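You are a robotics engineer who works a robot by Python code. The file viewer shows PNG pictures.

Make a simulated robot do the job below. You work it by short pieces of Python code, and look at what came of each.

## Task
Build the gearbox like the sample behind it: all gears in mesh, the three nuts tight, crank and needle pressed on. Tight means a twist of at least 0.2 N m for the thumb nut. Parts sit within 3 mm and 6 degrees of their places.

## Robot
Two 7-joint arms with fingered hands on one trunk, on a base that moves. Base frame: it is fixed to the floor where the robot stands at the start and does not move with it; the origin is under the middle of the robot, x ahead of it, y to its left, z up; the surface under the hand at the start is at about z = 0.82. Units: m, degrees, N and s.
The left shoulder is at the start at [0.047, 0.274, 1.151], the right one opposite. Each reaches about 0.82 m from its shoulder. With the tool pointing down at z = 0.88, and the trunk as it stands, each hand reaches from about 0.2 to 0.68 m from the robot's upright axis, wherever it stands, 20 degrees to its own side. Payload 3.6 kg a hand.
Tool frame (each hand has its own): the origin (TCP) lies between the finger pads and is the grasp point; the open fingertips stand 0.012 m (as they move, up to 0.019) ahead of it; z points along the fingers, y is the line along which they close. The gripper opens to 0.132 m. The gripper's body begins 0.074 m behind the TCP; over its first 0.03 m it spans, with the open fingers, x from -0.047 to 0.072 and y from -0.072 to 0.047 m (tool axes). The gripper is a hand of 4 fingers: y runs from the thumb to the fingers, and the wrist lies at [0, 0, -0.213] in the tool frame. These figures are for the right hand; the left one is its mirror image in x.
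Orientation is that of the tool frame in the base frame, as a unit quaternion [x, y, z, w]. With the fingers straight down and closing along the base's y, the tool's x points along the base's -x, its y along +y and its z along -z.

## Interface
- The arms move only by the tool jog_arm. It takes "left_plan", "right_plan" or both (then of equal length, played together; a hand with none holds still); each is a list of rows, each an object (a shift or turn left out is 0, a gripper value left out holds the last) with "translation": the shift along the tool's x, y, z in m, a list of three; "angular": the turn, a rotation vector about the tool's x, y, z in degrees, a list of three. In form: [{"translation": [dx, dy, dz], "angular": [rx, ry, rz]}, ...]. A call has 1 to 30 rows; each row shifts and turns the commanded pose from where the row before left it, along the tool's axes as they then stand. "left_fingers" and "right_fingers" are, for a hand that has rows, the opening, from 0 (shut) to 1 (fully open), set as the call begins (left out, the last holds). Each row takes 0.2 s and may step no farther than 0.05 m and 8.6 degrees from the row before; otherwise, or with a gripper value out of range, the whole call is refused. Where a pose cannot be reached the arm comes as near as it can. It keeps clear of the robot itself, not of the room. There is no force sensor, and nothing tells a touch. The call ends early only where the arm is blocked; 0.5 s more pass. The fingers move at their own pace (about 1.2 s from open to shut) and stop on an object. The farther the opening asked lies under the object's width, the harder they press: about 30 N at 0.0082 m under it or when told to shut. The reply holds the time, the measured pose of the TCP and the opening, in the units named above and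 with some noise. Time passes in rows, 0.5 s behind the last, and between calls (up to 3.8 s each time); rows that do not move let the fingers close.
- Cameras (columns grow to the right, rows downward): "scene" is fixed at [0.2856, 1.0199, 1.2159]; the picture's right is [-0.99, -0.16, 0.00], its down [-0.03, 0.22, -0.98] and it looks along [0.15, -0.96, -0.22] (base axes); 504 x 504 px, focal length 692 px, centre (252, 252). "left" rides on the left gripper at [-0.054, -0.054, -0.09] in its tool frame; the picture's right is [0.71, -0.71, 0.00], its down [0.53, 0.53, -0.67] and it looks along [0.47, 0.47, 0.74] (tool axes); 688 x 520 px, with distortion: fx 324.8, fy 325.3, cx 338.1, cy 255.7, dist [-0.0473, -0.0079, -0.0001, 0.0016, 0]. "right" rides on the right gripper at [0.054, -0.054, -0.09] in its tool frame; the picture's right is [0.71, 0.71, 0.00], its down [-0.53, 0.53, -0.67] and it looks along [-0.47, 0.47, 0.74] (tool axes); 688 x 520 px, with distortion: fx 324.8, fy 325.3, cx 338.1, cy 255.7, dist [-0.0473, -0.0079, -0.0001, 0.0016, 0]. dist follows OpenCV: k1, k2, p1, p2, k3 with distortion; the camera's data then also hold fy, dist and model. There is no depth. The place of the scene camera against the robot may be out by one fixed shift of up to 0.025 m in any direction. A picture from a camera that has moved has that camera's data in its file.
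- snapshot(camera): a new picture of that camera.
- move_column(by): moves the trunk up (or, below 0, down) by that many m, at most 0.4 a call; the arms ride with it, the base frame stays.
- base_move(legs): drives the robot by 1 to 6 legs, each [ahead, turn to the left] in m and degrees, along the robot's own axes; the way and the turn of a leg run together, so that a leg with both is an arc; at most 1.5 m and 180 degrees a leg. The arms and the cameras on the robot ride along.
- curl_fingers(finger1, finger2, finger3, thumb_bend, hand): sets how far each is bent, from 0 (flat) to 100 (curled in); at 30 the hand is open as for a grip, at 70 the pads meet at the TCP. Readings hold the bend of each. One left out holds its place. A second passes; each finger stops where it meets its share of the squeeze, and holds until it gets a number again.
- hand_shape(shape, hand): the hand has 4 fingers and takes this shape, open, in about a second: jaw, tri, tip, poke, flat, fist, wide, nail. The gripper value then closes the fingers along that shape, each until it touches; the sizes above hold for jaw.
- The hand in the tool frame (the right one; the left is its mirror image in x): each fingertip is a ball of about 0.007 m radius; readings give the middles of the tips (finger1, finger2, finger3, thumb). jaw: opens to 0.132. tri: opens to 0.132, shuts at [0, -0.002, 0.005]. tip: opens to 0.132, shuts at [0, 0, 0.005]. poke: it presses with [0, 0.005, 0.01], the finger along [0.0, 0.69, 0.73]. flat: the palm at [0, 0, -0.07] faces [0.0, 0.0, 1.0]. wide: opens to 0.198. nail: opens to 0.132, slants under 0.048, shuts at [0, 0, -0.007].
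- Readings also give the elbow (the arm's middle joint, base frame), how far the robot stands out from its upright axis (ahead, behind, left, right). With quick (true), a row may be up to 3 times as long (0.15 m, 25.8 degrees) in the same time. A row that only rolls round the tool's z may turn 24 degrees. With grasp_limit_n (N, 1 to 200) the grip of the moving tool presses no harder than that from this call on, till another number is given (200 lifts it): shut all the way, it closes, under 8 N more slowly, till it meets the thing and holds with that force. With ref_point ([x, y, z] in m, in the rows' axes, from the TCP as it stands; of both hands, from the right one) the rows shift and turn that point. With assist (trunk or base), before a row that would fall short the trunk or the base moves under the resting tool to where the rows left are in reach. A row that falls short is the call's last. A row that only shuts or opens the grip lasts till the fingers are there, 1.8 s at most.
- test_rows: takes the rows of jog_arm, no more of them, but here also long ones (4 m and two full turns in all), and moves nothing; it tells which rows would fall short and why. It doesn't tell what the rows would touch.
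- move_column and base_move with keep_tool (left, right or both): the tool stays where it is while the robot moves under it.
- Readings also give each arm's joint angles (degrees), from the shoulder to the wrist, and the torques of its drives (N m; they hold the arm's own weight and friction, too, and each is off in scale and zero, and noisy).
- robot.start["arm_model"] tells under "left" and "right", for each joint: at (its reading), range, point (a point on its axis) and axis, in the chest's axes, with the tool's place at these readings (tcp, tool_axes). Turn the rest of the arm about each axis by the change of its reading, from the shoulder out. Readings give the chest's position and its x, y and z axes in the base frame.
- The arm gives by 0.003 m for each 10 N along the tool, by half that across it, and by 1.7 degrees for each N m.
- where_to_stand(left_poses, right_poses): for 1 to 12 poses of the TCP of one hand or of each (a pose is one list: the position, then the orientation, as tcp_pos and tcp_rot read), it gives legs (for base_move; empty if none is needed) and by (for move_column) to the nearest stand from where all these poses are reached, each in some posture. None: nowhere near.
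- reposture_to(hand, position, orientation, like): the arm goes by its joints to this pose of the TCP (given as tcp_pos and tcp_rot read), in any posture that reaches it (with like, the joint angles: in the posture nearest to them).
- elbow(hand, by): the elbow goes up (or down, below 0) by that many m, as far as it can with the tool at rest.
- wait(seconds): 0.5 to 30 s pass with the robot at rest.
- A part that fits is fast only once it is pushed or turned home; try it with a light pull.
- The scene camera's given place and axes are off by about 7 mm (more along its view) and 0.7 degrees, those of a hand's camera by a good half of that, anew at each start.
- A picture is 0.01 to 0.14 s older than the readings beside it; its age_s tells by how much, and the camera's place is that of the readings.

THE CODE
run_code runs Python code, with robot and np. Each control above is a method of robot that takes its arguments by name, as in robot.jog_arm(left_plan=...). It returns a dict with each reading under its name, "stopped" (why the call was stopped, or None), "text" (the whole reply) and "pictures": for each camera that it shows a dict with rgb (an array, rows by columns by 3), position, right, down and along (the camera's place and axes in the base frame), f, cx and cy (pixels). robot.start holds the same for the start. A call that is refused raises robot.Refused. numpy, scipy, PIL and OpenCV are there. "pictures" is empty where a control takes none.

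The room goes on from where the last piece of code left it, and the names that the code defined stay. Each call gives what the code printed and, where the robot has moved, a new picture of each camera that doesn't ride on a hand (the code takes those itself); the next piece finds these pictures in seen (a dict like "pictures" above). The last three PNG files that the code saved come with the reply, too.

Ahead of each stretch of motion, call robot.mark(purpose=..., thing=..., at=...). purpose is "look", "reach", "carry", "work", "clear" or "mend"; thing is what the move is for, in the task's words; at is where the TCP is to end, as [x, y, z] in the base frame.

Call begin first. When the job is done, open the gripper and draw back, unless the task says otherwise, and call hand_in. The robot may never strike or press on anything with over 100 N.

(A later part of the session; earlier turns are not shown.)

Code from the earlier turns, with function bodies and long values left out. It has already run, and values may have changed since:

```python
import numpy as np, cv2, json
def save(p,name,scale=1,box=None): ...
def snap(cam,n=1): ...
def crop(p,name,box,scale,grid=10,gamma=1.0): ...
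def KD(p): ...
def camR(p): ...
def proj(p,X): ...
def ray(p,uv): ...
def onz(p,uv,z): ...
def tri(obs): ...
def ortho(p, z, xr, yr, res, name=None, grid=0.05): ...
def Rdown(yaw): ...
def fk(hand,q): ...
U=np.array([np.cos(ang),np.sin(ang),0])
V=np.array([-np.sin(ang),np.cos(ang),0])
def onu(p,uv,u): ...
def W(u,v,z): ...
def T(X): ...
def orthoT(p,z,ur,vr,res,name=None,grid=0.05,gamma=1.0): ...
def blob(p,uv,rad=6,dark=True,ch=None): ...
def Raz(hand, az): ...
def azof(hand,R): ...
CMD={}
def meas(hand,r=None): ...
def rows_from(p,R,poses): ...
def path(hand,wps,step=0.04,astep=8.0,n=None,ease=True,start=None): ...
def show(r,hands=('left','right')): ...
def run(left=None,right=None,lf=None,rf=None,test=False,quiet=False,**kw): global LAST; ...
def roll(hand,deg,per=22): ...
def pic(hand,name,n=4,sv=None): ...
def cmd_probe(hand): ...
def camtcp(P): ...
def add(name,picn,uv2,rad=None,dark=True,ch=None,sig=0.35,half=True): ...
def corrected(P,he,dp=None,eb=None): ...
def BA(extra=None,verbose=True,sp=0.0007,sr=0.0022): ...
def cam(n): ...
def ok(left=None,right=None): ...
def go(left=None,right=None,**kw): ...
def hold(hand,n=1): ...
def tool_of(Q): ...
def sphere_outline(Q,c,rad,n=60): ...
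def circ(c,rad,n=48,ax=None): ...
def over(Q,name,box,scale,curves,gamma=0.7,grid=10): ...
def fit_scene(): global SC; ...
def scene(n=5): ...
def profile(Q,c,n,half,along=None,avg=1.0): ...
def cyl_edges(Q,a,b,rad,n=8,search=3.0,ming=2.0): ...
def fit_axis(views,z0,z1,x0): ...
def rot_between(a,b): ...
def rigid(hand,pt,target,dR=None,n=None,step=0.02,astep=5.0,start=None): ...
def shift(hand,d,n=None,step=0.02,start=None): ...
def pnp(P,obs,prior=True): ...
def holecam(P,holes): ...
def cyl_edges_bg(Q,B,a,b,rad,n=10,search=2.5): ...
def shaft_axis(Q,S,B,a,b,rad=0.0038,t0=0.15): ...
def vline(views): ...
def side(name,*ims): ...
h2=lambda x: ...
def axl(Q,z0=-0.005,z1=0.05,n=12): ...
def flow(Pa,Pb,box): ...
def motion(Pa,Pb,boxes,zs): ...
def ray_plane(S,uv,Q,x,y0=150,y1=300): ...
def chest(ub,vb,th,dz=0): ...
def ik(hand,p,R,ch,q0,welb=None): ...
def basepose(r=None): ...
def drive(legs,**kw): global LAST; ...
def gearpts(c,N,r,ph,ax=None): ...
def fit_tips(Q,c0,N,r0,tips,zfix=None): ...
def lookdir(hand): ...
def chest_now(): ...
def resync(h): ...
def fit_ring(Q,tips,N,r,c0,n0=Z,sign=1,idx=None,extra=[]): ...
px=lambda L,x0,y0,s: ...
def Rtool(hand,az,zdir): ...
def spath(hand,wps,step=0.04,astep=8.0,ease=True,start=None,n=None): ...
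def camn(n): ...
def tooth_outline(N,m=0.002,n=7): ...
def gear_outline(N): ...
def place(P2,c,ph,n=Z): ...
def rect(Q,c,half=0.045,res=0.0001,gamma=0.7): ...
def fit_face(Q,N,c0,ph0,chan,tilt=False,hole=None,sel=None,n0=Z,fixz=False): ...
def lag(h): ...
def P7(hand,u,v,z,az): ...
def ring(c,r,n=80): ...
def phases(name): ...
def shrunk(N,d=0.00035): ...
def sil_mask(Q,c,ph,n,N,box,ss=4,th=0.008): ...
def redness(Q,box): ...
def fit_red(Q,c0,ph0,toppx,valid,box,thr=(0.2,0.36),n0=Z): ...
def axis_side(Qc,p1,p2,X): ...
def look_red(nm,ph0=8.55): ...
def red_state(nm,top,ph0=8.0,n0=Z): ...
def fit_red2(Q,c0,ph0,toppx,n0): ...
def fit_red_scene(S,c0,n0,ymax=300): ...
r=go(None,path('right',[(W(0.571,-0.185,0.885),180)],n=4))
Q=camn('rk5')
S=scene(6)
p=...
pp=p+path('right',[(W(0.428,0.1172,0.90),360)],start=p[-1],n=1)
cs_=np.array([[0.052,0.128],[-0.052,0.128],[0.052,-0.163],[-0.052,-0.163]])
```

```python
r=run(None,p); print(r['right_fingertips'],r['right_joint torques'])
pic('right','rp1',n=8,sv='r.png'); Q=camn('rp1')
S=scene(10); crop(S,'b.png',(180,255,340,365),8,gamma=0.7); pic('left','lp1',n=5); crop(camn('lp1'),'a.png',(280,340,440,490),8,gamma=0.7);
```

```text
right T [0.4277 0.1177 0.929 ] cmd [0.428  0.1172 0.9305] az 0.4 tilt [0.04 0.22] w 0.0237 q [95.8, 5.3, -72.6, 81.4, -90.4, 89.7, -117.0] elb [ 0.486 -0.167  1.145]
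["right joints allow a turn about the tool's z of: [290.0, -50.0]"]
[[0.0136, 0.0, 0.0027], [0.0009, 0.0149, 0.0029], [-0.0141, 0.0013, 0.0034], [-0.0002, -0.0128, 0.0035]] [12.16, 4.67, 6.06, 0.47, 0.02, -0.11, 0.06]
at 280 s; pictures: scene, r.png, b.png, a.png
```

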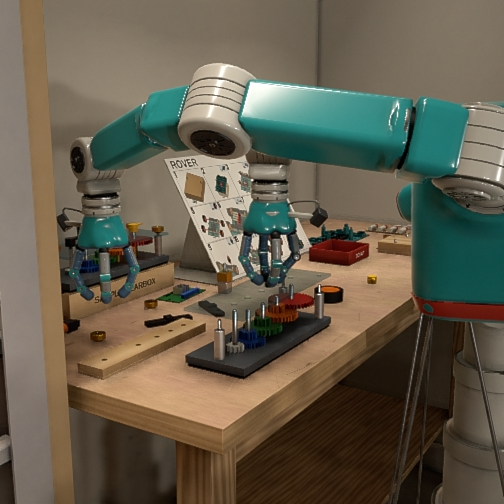

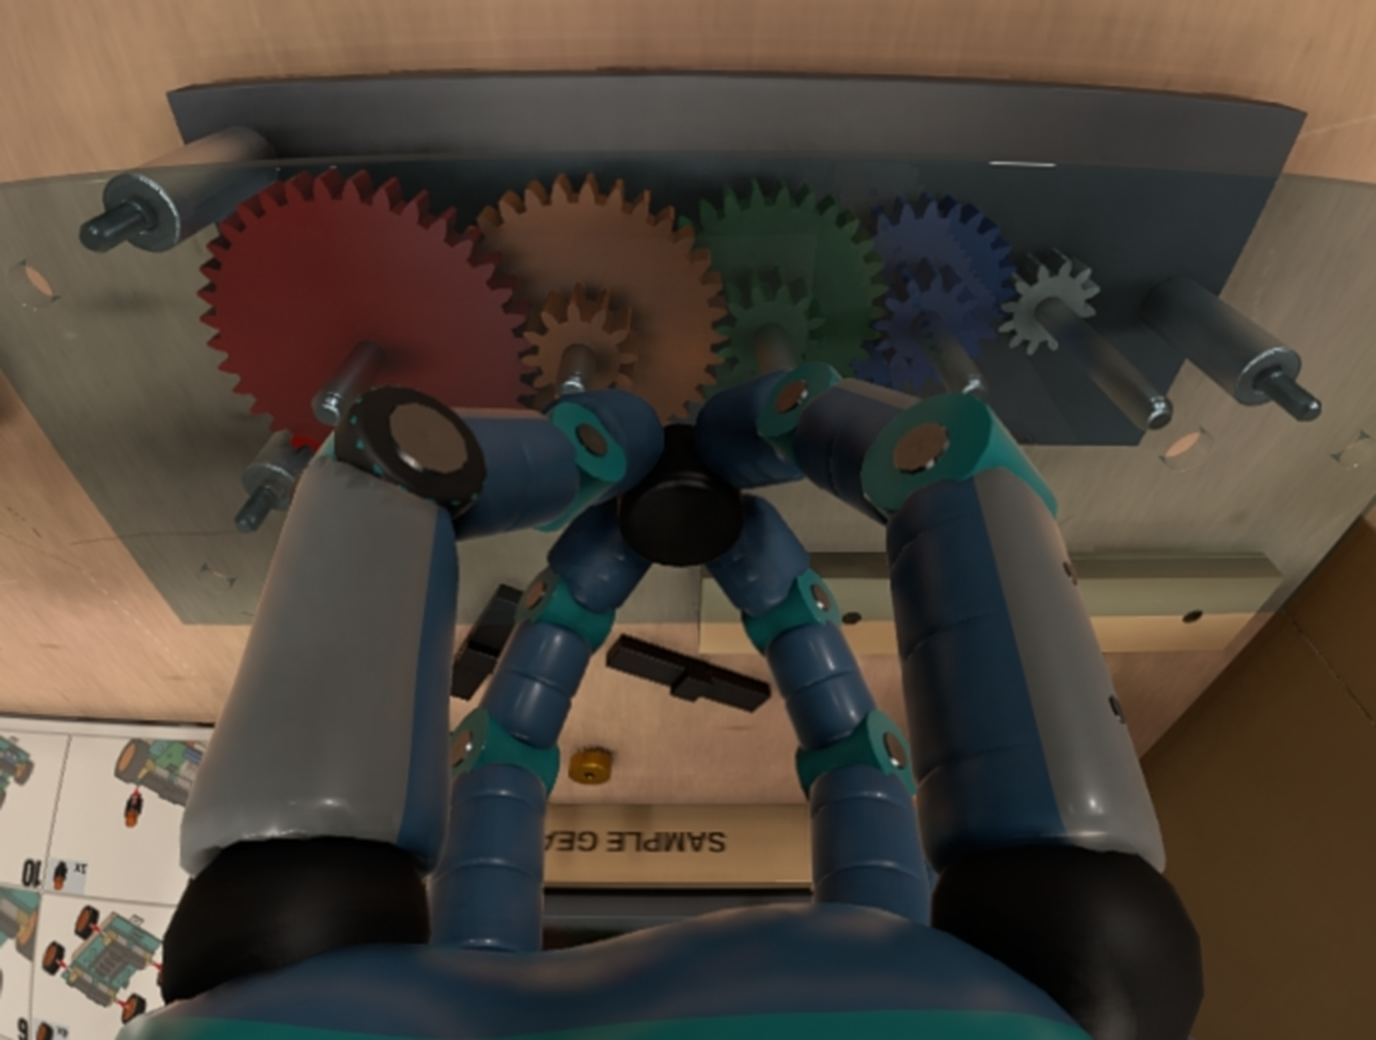

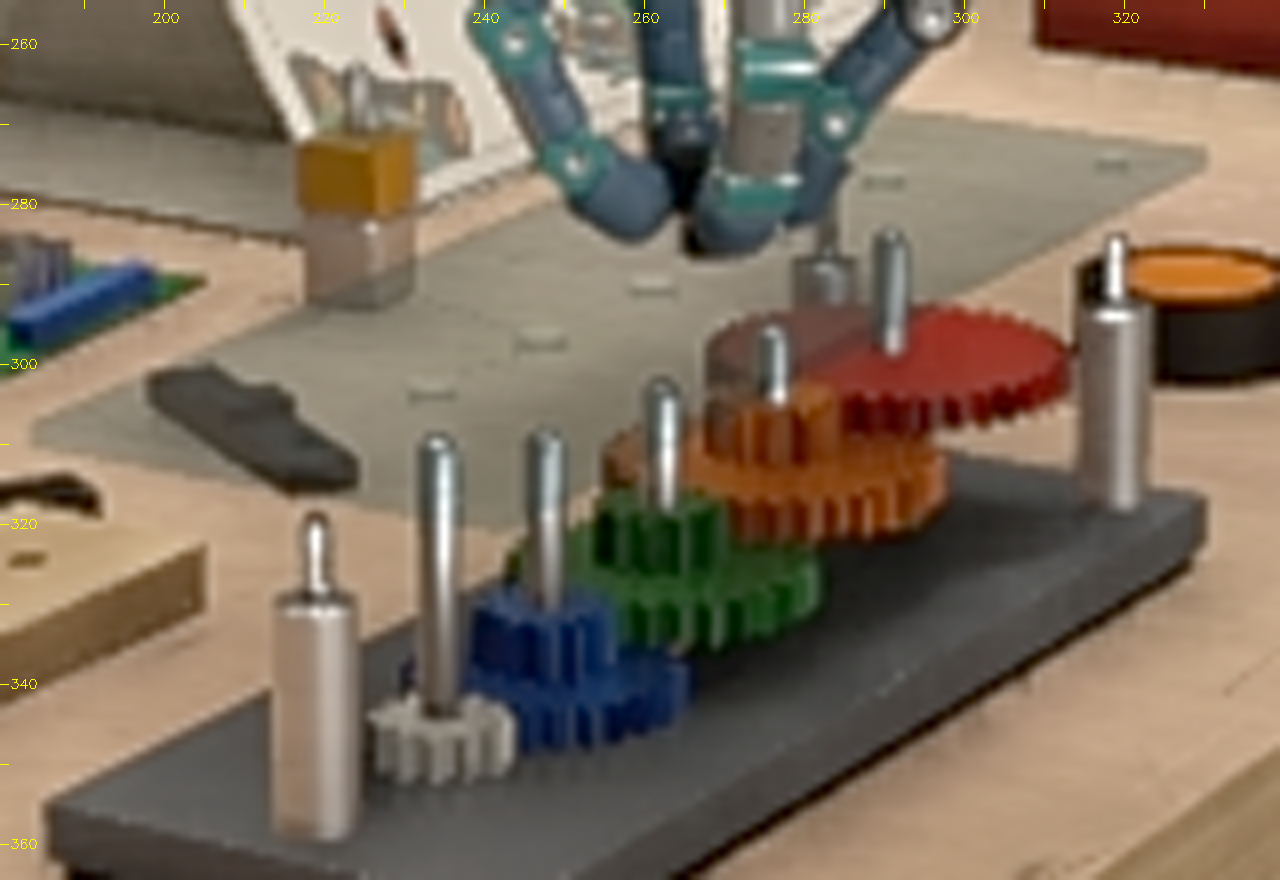

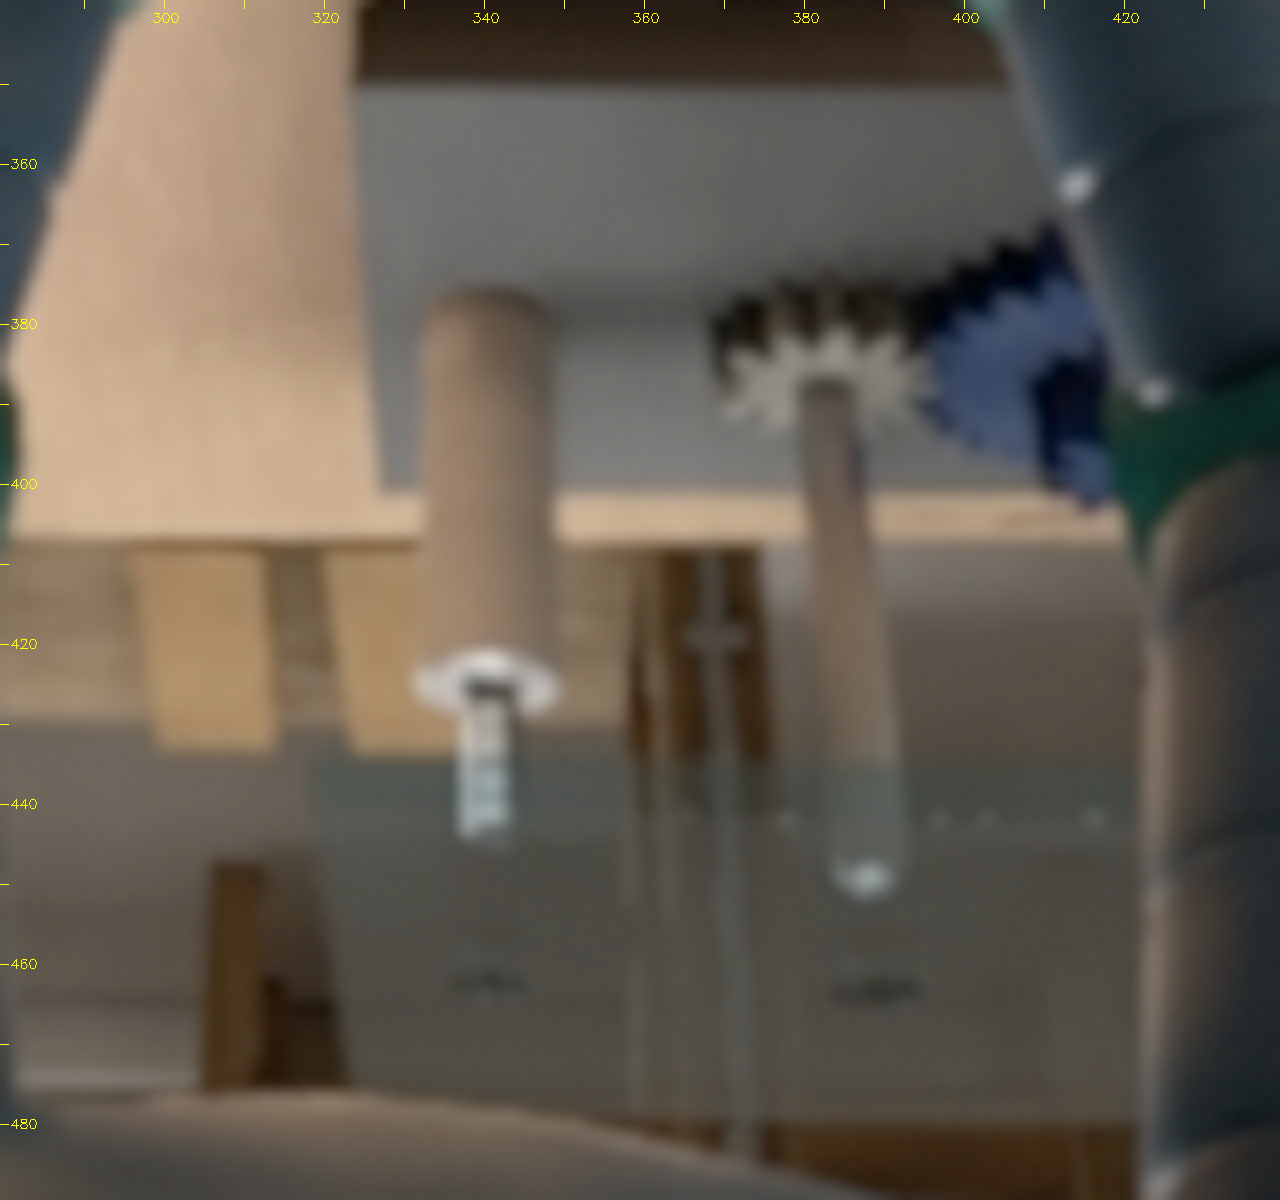

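```python
import inspect
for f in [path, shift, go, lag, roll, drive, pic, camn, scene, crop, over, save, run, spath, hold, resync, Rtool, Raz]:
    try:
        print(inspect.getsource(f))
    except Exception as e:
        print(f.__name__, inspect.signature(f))
show()
```

```text
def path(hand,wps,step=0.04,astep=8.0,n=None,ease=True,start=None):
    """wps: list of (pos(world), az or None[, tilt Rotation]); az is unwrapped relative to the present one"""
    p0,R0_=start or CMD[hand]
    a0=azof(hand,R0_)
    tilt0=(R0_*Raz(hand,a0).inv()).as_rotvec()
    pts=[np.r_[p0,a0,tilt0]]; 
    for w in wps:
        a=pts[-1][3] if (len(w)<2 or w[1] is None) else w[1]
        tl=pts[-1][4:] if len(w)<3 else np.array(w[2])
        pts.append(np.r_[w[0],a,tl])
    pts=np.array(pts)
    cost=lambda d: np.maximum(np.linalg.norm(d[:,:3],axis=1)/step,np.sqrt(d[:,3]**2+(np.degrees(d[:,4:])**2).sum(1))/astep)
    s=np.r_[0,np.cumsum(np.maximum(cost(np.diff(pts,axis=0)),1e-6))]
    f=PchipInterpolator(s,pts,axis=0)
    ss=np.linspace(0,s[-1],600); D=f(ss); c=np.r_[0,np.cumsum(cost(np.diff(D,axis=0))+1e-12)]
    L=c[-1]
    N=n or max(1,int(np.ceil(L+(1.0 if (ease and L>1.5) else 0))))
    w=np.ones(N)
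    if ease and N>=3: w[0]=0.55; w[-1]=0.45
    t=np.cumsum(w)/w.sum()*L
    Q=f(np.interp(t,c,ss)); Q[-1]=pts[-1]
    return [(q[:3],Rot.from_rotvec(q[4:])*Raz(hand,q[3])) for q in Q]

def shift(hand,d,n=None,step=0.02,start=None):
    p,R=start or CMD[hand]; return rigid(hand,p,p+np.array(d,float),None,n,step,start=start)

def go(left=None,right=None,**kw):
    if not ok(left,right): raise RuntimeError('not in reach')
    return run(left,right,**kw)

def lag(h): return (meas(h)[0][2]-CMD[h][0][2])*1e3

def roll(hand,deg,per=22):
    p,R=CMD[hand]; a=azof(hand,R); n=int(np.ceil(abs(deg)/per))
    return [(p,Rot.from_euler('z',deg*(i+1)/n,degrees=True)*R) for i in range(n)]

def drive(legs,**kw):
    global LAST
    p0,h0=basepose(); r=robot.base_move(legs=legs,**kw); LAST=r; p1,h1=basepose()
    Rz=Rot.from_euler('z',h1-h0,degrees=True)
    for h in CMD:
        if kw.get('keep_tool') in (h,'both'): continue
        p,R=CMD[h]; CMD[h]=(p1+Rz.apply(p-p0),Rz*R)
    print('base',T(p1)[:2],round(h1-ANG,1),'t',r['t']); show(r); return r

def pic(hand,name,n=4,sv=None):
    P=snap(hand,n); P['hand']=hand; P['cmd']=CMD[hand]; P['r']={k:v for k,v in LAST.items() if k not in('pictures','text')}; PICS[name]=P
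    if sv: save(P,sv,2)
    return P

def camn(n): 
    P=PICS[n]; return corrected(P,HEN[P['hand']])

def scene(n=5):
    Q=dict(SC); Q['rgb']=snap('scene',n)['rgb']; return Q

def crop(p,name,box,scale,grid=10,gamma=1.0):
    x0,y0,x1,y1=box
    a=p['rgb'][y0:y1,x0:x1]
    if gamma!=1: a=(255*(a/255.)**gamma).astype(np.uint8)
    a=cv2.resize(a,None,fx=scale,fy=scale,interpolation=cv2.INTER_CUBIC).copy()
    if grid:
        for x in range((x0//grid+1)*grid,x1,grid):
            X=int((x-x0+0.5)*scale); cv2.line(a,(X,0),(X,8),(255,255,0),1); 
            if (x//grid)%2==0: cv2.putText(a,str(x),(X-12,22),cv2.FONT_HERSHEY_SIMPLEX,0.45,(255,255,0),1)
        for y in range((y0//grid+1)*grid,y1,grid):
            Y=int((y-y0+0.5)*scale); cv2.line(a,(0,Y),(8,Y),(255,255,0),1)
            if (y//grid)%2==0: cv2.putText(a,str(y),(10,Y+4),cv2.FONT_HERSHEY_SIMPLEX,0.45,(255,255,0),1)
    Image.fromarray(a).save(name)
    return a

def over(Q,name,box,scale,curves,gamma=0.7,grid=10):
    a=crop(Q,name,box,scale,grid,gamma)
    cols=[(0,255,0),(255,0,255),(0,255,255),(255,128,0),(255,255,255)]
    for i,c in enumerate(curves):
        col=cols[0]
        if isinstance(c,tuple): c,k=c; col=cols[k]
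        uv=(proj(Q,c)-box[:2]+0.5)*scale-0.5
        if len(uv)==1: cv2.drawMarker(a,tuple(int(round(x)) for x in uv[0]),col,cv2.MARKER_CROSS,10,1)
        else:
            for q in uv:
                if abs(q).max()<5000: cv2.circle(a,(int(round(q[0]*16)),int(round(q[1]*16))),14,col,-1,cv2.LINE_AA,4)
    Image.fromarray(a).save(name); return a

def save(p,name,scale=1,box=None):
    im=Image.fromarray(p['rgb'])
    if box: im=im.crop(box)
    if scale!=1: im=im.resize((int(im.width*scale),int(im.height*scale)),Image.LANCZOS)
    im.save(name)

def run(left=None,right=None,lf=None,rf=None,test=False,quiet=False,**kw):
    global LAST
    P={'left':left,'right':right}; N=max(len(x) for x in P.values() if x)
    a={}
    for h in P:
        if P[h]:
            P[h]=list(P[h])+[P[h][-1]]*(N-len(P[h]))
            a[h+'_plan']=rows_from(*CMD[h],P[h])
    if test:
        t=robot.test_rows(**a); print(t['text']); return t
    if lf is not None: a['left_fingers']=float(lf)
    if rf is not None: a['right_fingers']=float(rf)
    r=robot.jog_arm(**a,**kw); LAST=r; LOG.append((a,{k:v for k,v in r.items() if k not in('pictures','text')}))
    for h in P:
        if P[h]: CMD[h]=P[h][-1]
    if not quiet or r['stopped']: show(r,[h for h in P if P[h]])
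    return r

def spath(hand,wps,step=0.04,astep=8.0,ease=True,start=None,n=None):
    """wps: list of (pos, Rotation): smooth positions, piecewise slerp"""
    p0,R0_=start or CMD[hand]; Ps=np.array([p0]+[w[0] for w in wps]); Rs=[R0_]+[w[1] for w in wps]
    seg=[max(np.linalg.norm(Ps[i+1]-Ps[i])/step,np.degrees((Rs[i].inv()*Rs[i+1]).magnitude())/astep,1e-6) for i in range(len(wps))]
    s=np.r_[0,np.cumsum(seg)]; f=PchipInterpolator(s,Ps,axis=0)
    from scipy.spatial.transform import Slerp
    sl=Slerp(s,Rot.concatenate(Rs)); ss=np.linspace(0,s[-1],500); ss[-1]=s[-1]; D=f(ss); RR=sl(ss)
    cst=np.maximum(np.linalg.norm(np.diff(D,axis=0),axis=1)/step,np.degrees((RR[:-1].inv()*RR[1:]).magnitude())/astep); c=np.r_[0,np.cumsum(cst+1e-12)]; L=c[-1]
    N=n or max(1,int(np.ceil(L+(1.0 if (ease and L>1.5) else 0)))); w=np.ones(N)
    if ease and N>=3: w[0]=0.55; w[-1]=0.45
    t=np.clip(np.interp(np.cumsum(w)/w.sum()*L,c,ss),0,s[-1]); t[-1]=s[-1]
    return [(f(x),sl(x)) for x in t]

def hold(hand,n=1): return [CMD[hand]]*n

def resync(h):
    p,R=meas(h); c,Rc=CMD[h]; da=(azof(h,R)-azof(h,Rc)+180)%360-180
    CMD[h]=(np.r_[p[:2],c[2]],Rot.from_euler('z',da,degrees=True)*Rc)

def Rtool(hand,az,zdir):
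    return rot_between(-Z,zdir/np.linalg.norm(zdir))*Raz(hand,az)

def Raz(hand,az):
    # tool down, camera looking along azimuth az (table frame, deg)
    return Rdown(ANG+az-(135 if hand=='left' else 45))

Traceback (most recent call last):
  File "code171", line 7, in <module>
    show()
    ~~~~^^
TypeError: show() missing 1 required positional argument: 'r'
at 280 s; pictures: none, as the robot has not moved
```

```python
S=scene(8)
crop(S,'s.png',(200,240,340,340),8,gamma=0.7)
P=pic('right','rp2',4); crop(P,'r.png',(0,60,688,400),2,grid=20,gamma=0.8)
P=pic('left','lp2',4); crop(P,'l.png',(0,0,688,520),2,grid=20,gamma=0.8)
print(T(meas('right')[0]),T(CMD['right'][0]))
```

```text
[0.4277 0.1177 0.929 ] [0.428  0.1172 0.9305]
at 280 s; pictures: s.png, r.png, l.png
```

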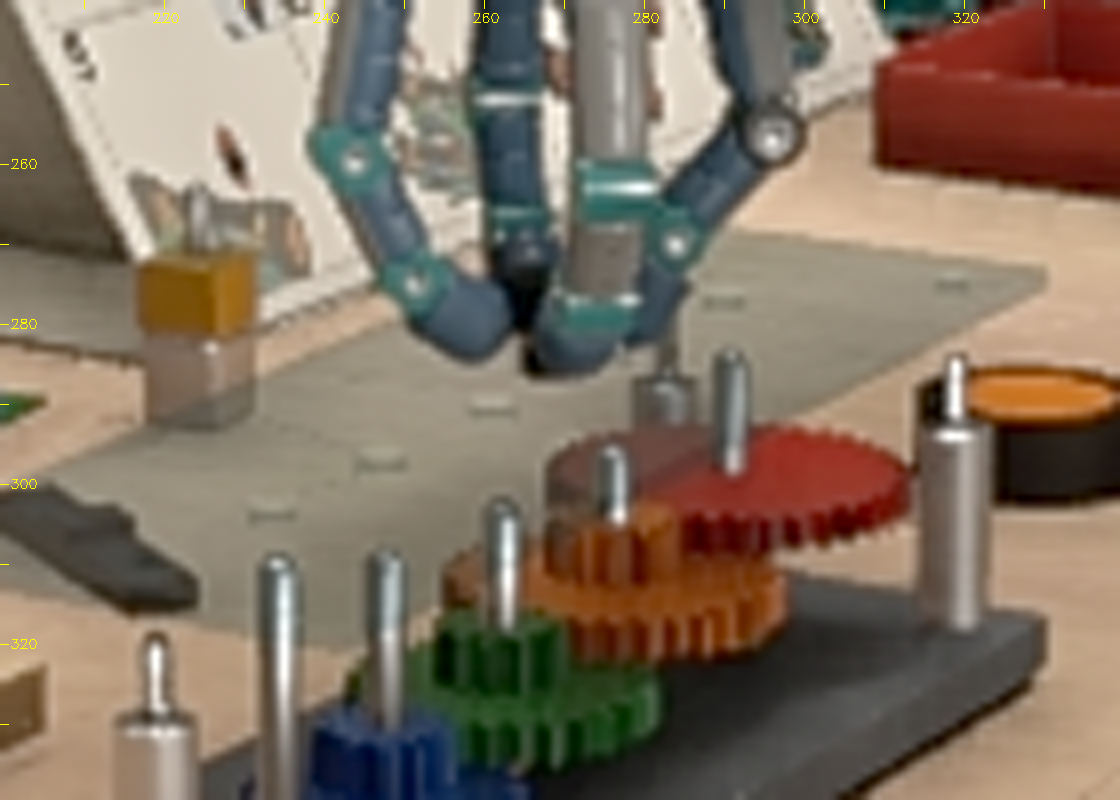

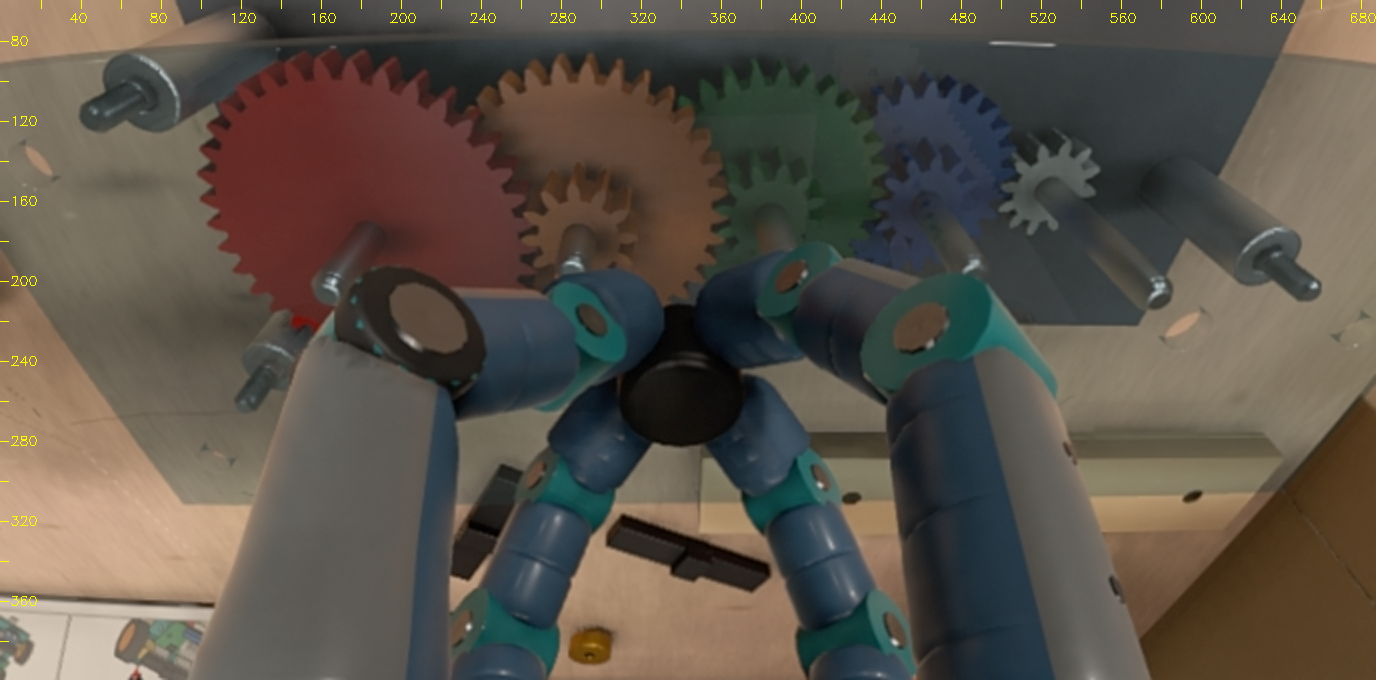

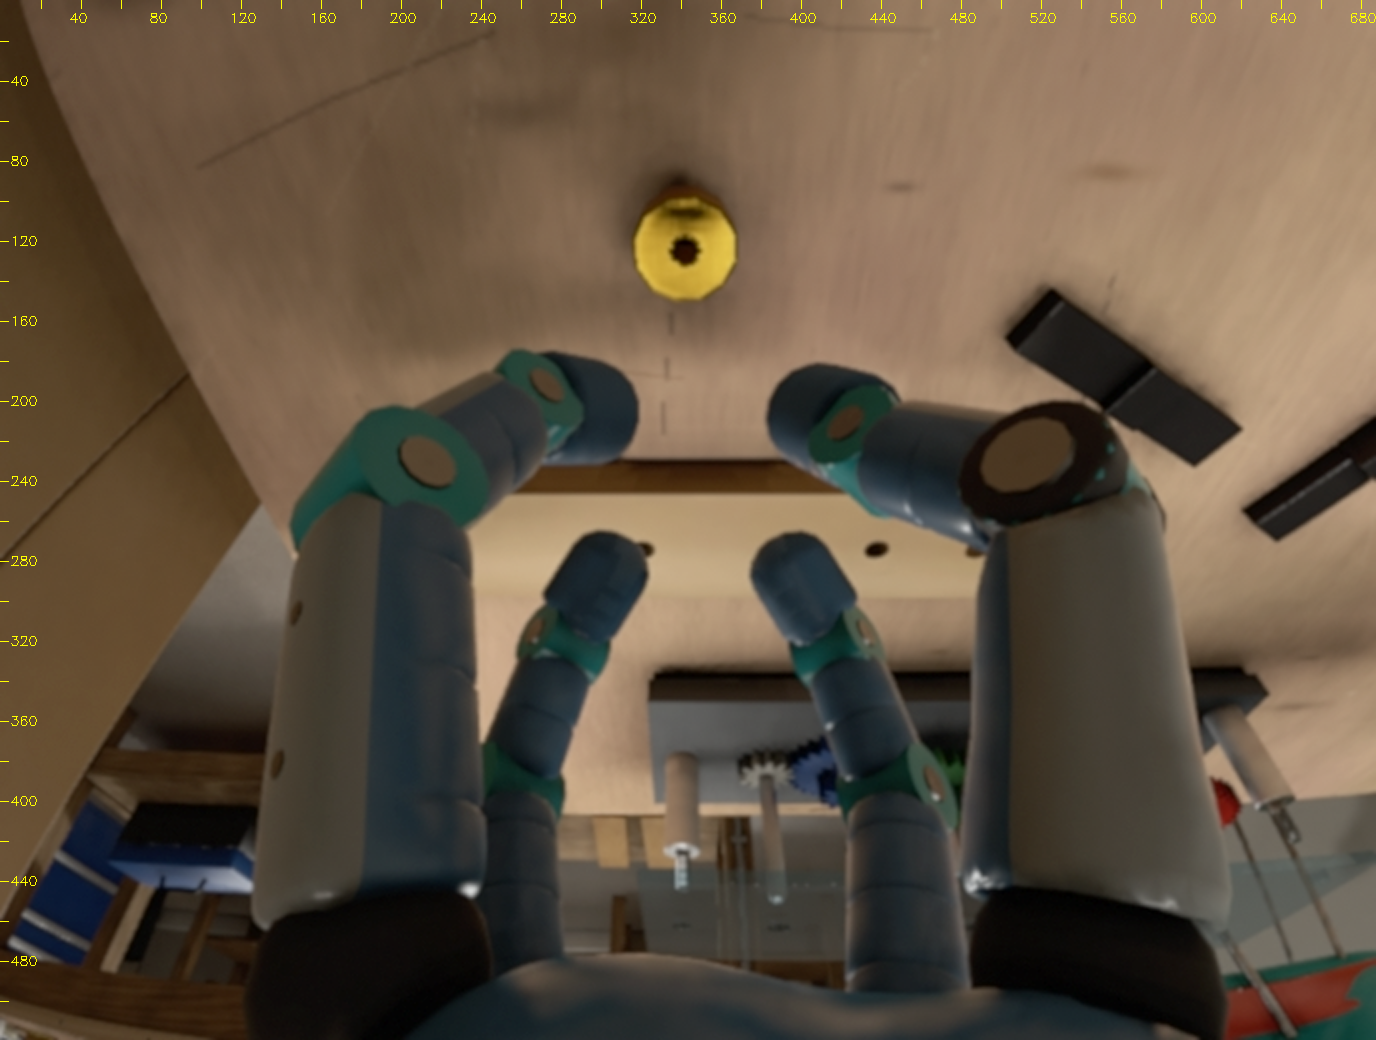

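```python
Q=camn('rp2')
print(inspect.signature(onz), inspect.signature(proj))
crop(Q,'a.png',(540,170,688,260),8,gamma=0.8)
crop(Q,'b.png',(0,95,190,310),5,gamma=0.8)
crop(S,'s.png',(205,270,330,330),10,gamma=0.9)
for nm,px,z in [('sN',(18,141),0.914),('stN',(47,118),0.897),('t1',(592,224),0.914),('in',(579,205),0.903),('t0',(677,226),0.914),('stL',(655,204),0.897),('sF',(108,288),0.914),('stF',(123,261),0.897),('red',(164,204),0.903)]:
    print(nm,T(onz(Q,px,z)))
```

```text
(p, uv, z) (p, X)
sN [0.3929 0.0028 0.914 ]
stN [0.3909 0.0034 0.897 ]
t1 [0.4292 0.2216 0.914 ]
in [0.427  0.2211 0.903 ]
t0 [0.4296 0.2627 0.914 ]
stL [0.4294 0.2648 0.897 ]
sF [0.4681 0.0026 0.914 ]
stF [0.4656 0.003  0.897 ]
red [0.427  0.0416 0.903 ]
at 280 s; pictures: a.png, b.png, s.png
```

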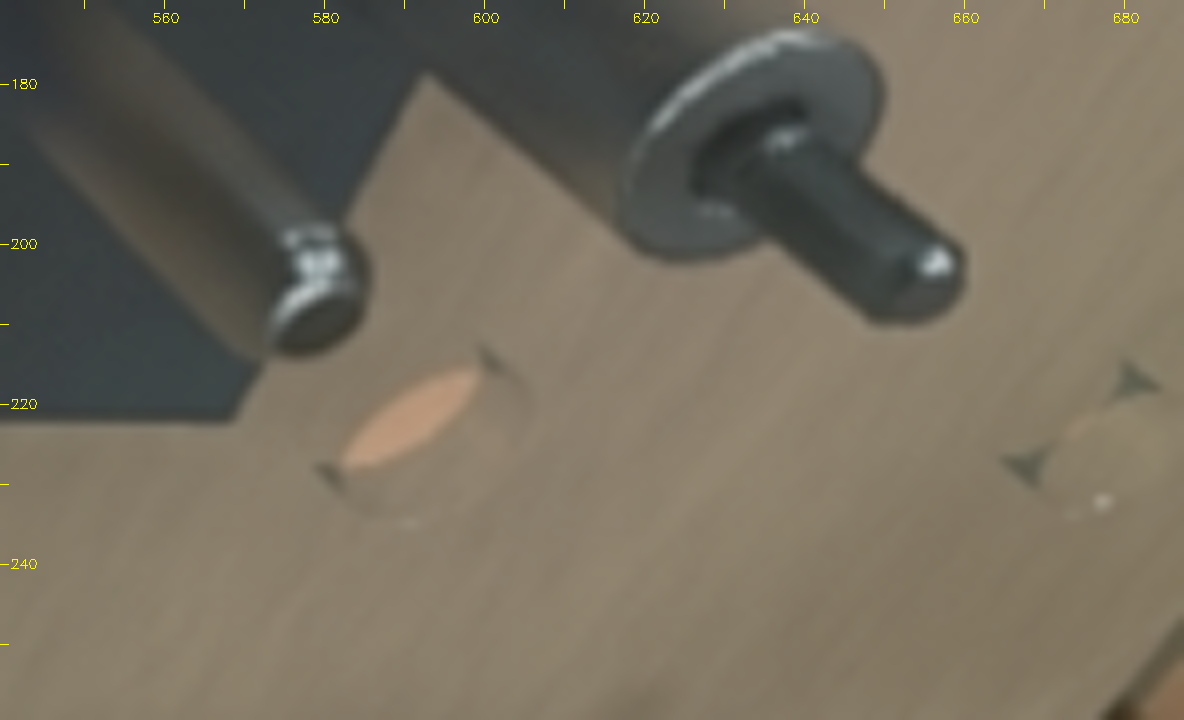

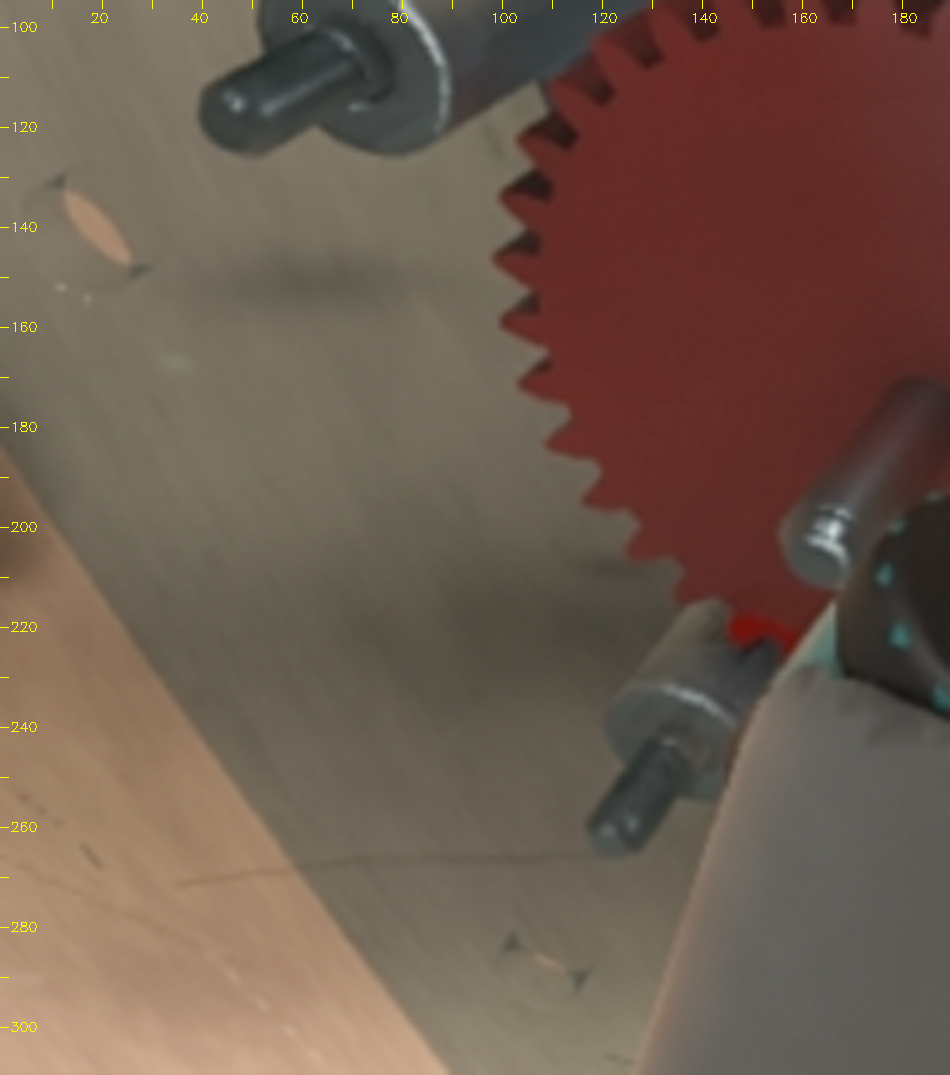

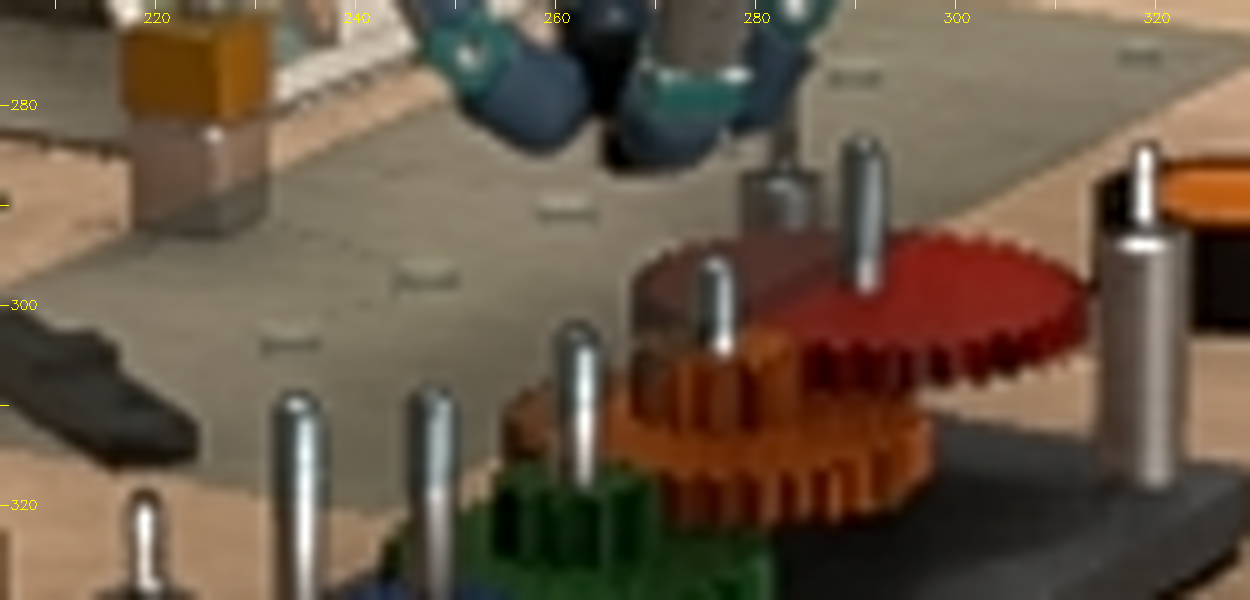

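```python
robot.mark(purpose='carry',thing='top plate',at=list(map(float,W(0.4267,0.1176,0.9035))))
pl=path('right',[(W(0.4267,0.1176,0.927),None),(W(0.4267,0.1176,0.921),None)],n=4)
r=go(None,pl); print(lag('right'))
S=scene(8); crop(S,'s.png',(205,270,330,330),10,gamma=0.9)
P=pic('right','rp3',4); crop(P,'r.png',(0,60,688,400),2,grid=20,gamma=0.8)
```

```text
right T [0.4263 0.118  0.9204] cmd [0.4267 0.1176 0.921 ] az 0.1 tilt [0.13 0.09] w 0.0237 q [95.0, 4.9, -73.4, 81.3, -91.1, 89.0, -116.8] elb [ 0.486 -0.167  1.139]
["right joints allow a turn about the tool's z of: [290.0, -50.0]"]
-0.6000000000000449
at 281 s; pictures: scene, s.png, r.png
```

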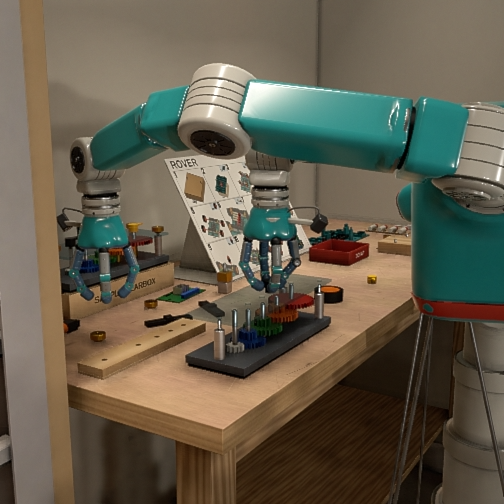

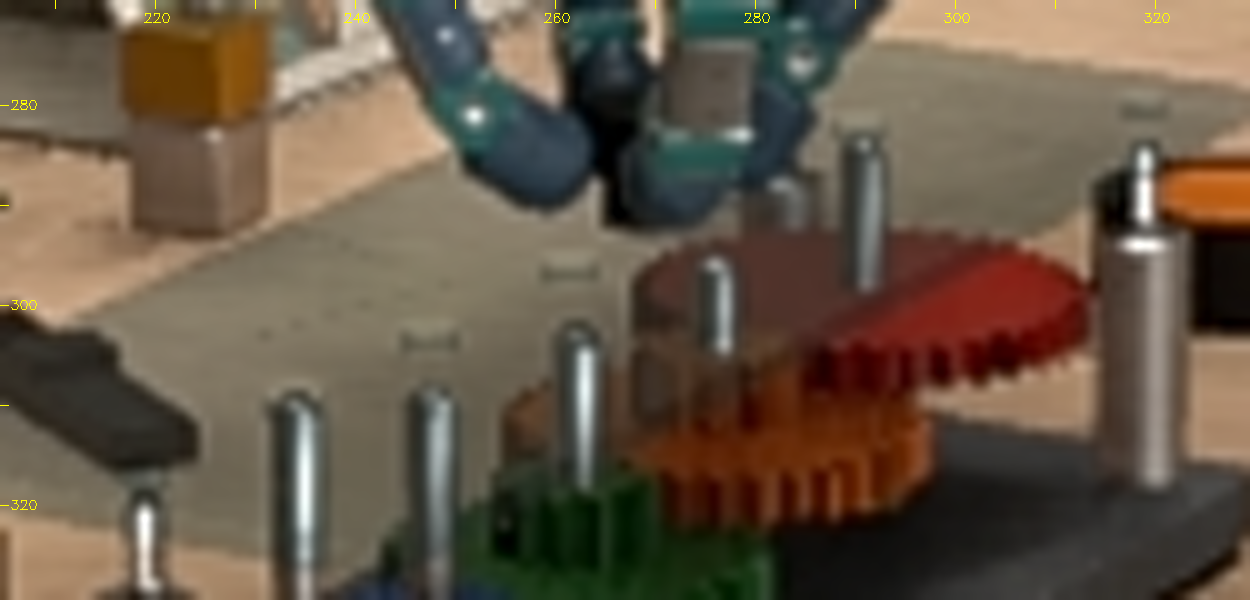

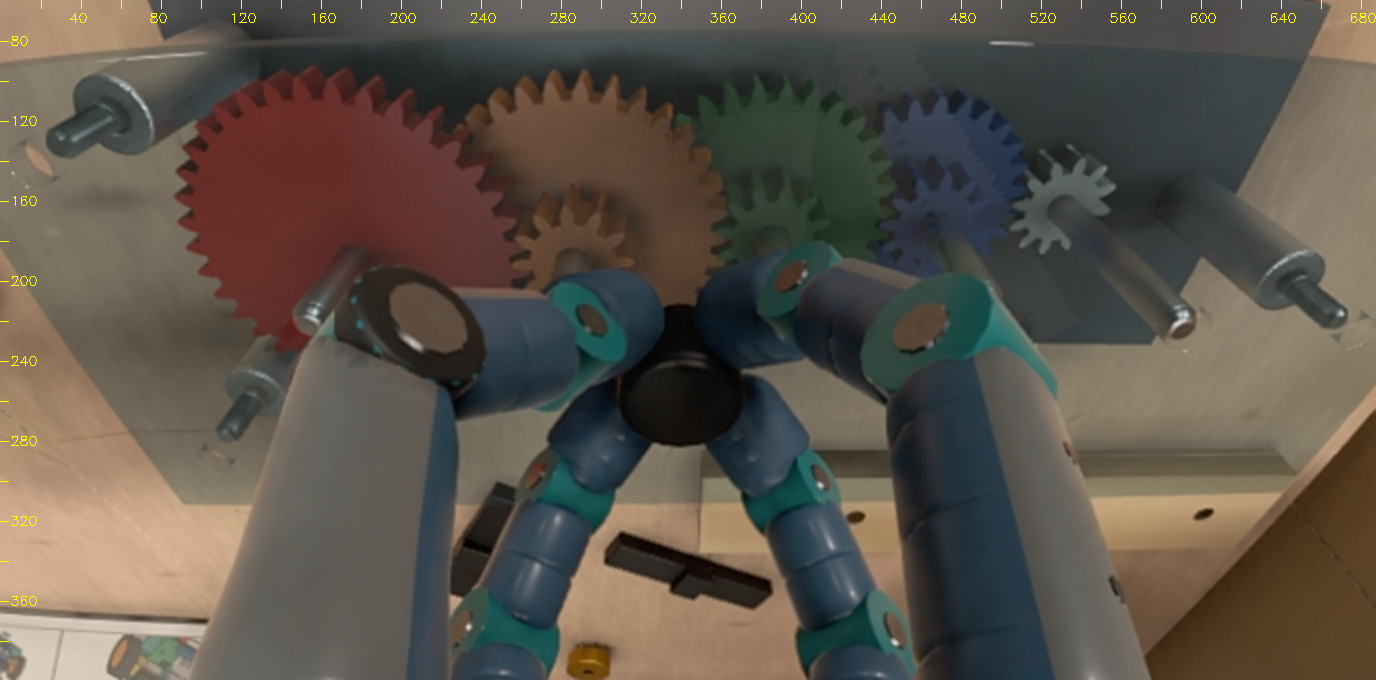

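```python
pl=path('right',[(W(0.4266,0.1176,0.910),None)],n=4)
r=go(None,pl); print(lag('right'), r['right_joint_torques'] if 'right_joint_torques' in r else [k for k in r])
S=scene(8); crop(S,'s.png',(205,270,330,330),10,gamma=0.9)
P=pic('right','rp4',4); crop(P,'r.png',(0,60,688,400),2,grid=20,gamma=0.8)
```

```text
right T [0.4252 0.1185 0.9092] cmd [0.4266 0.1176 0.91  ] az 0.1 tilt [0.13 0.09] w 0.0237 q [94.1, 4.5, -74.4, 81.1, -91.9, 88.1, -116.9] elb [ 0.487 -0.167  1.134]
["right joints allow a turn about the tool's z of: [290.0, -50.0]"]
-0.8000000000000229 ['stopped', 'text', 't', 'left_tcp_pos', 'left_tcp_rot', 'left_grip_width', 'left_shape', 'left_bend', 'left_fingertips', 'left_joint angles', 'left_joint torques', 'left_elbow', 'right_tcp_pos', 'right_tcp_rot', 'right_grip_width', 'right_shape', 'right_bend', 'right_fingertips', 'right_joint angles', 'right_joint torques', 'right_elbow', "right joints allow a turn about the tool's z of", 'trunk travel left (down, up)', 'robot x, y, heading', 'stands out', 'chest position', 'chest axes', 'pictures']
at 283 s; pictures: scene, s.png, r.png
```

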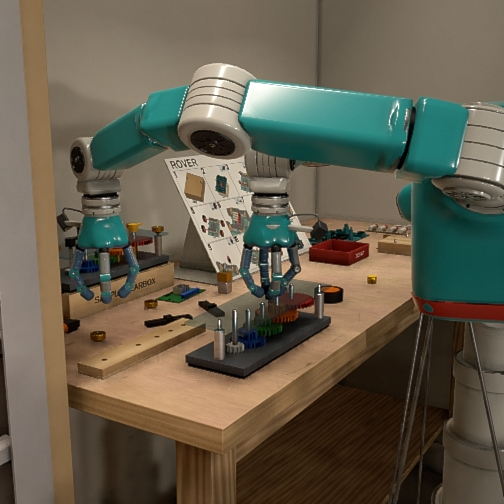

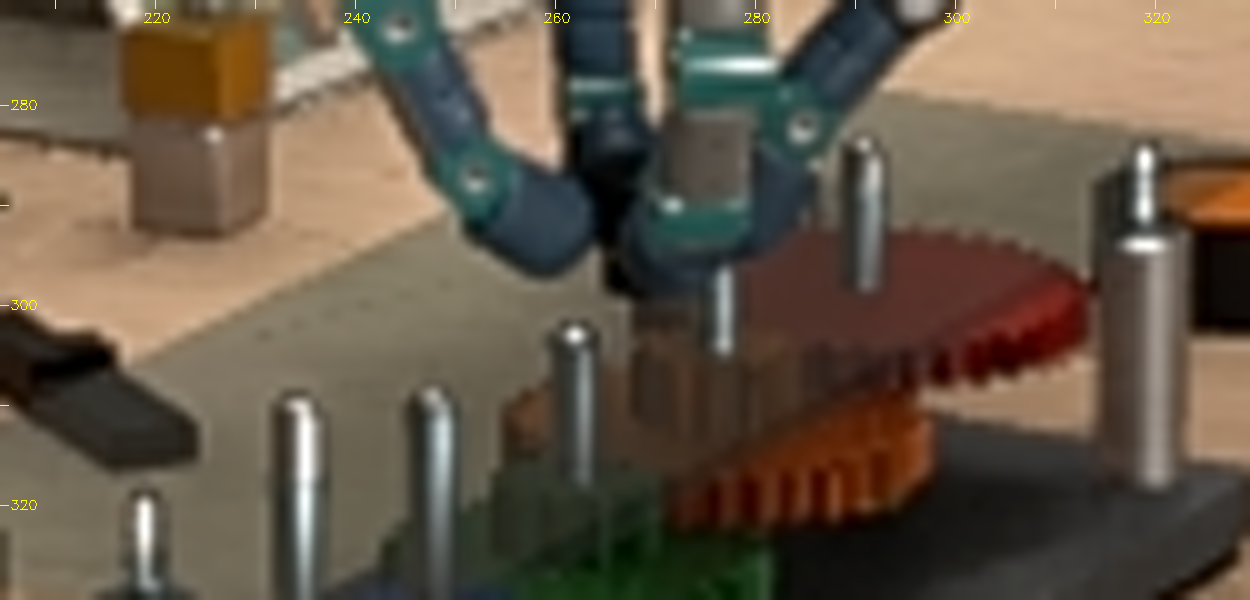

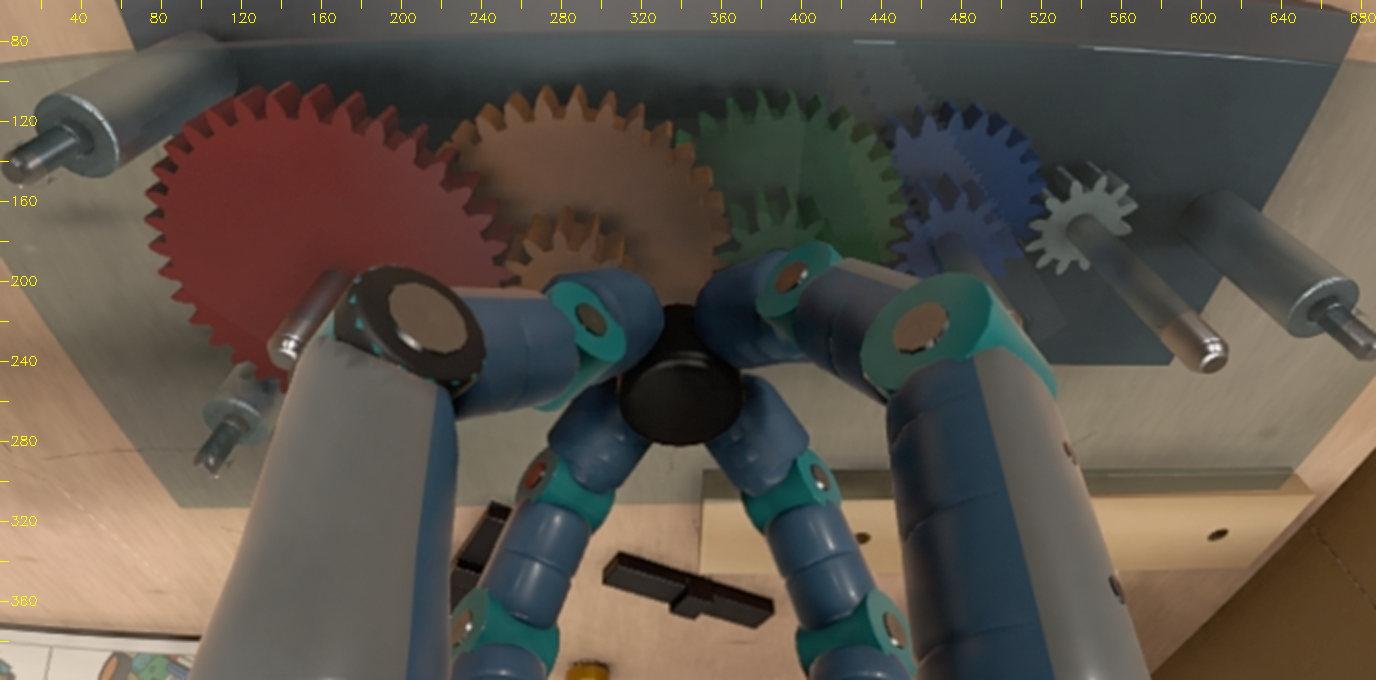

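```python
pl=path('right',[(W(0.4272,0.1174,0.9015),None)],n=3)
r=go(None,pl); print(lag('right'), r['right_joint torques'])
S=scene(8); crop(S,'s.png',(205,270,330,345),10,gamma=0.9)
P=pic('right','rp5',4); crop(P,'r.png',(0,60,688,400),2,grid=20,gamma=0.8)
P=pic('left','lp5',4); crop(P,'l.png',(300,380,688,520),4,grid=20,gamma=0.8)
```

```text
right T [0.4246 0.117  0.9047] cmd [0.4272 0.1174 0.9015] az 0.4 tilt [0.29 0.29] w 0.024 q [93.7, 4.4, -74.9, 81.2, -92.5, 87.5, -116.7] elb [ 0.485 -0.165  1.13 ]
["right joints allow a turn about the tool's z of: [290.0, -50.0]"]
3.1999999999999806 [10.95, 2.67, 4.19, 0.32, 0.07, -0.47, 0.0]
at 284 s; pictures: scene, s.png, r.png, l.png
```

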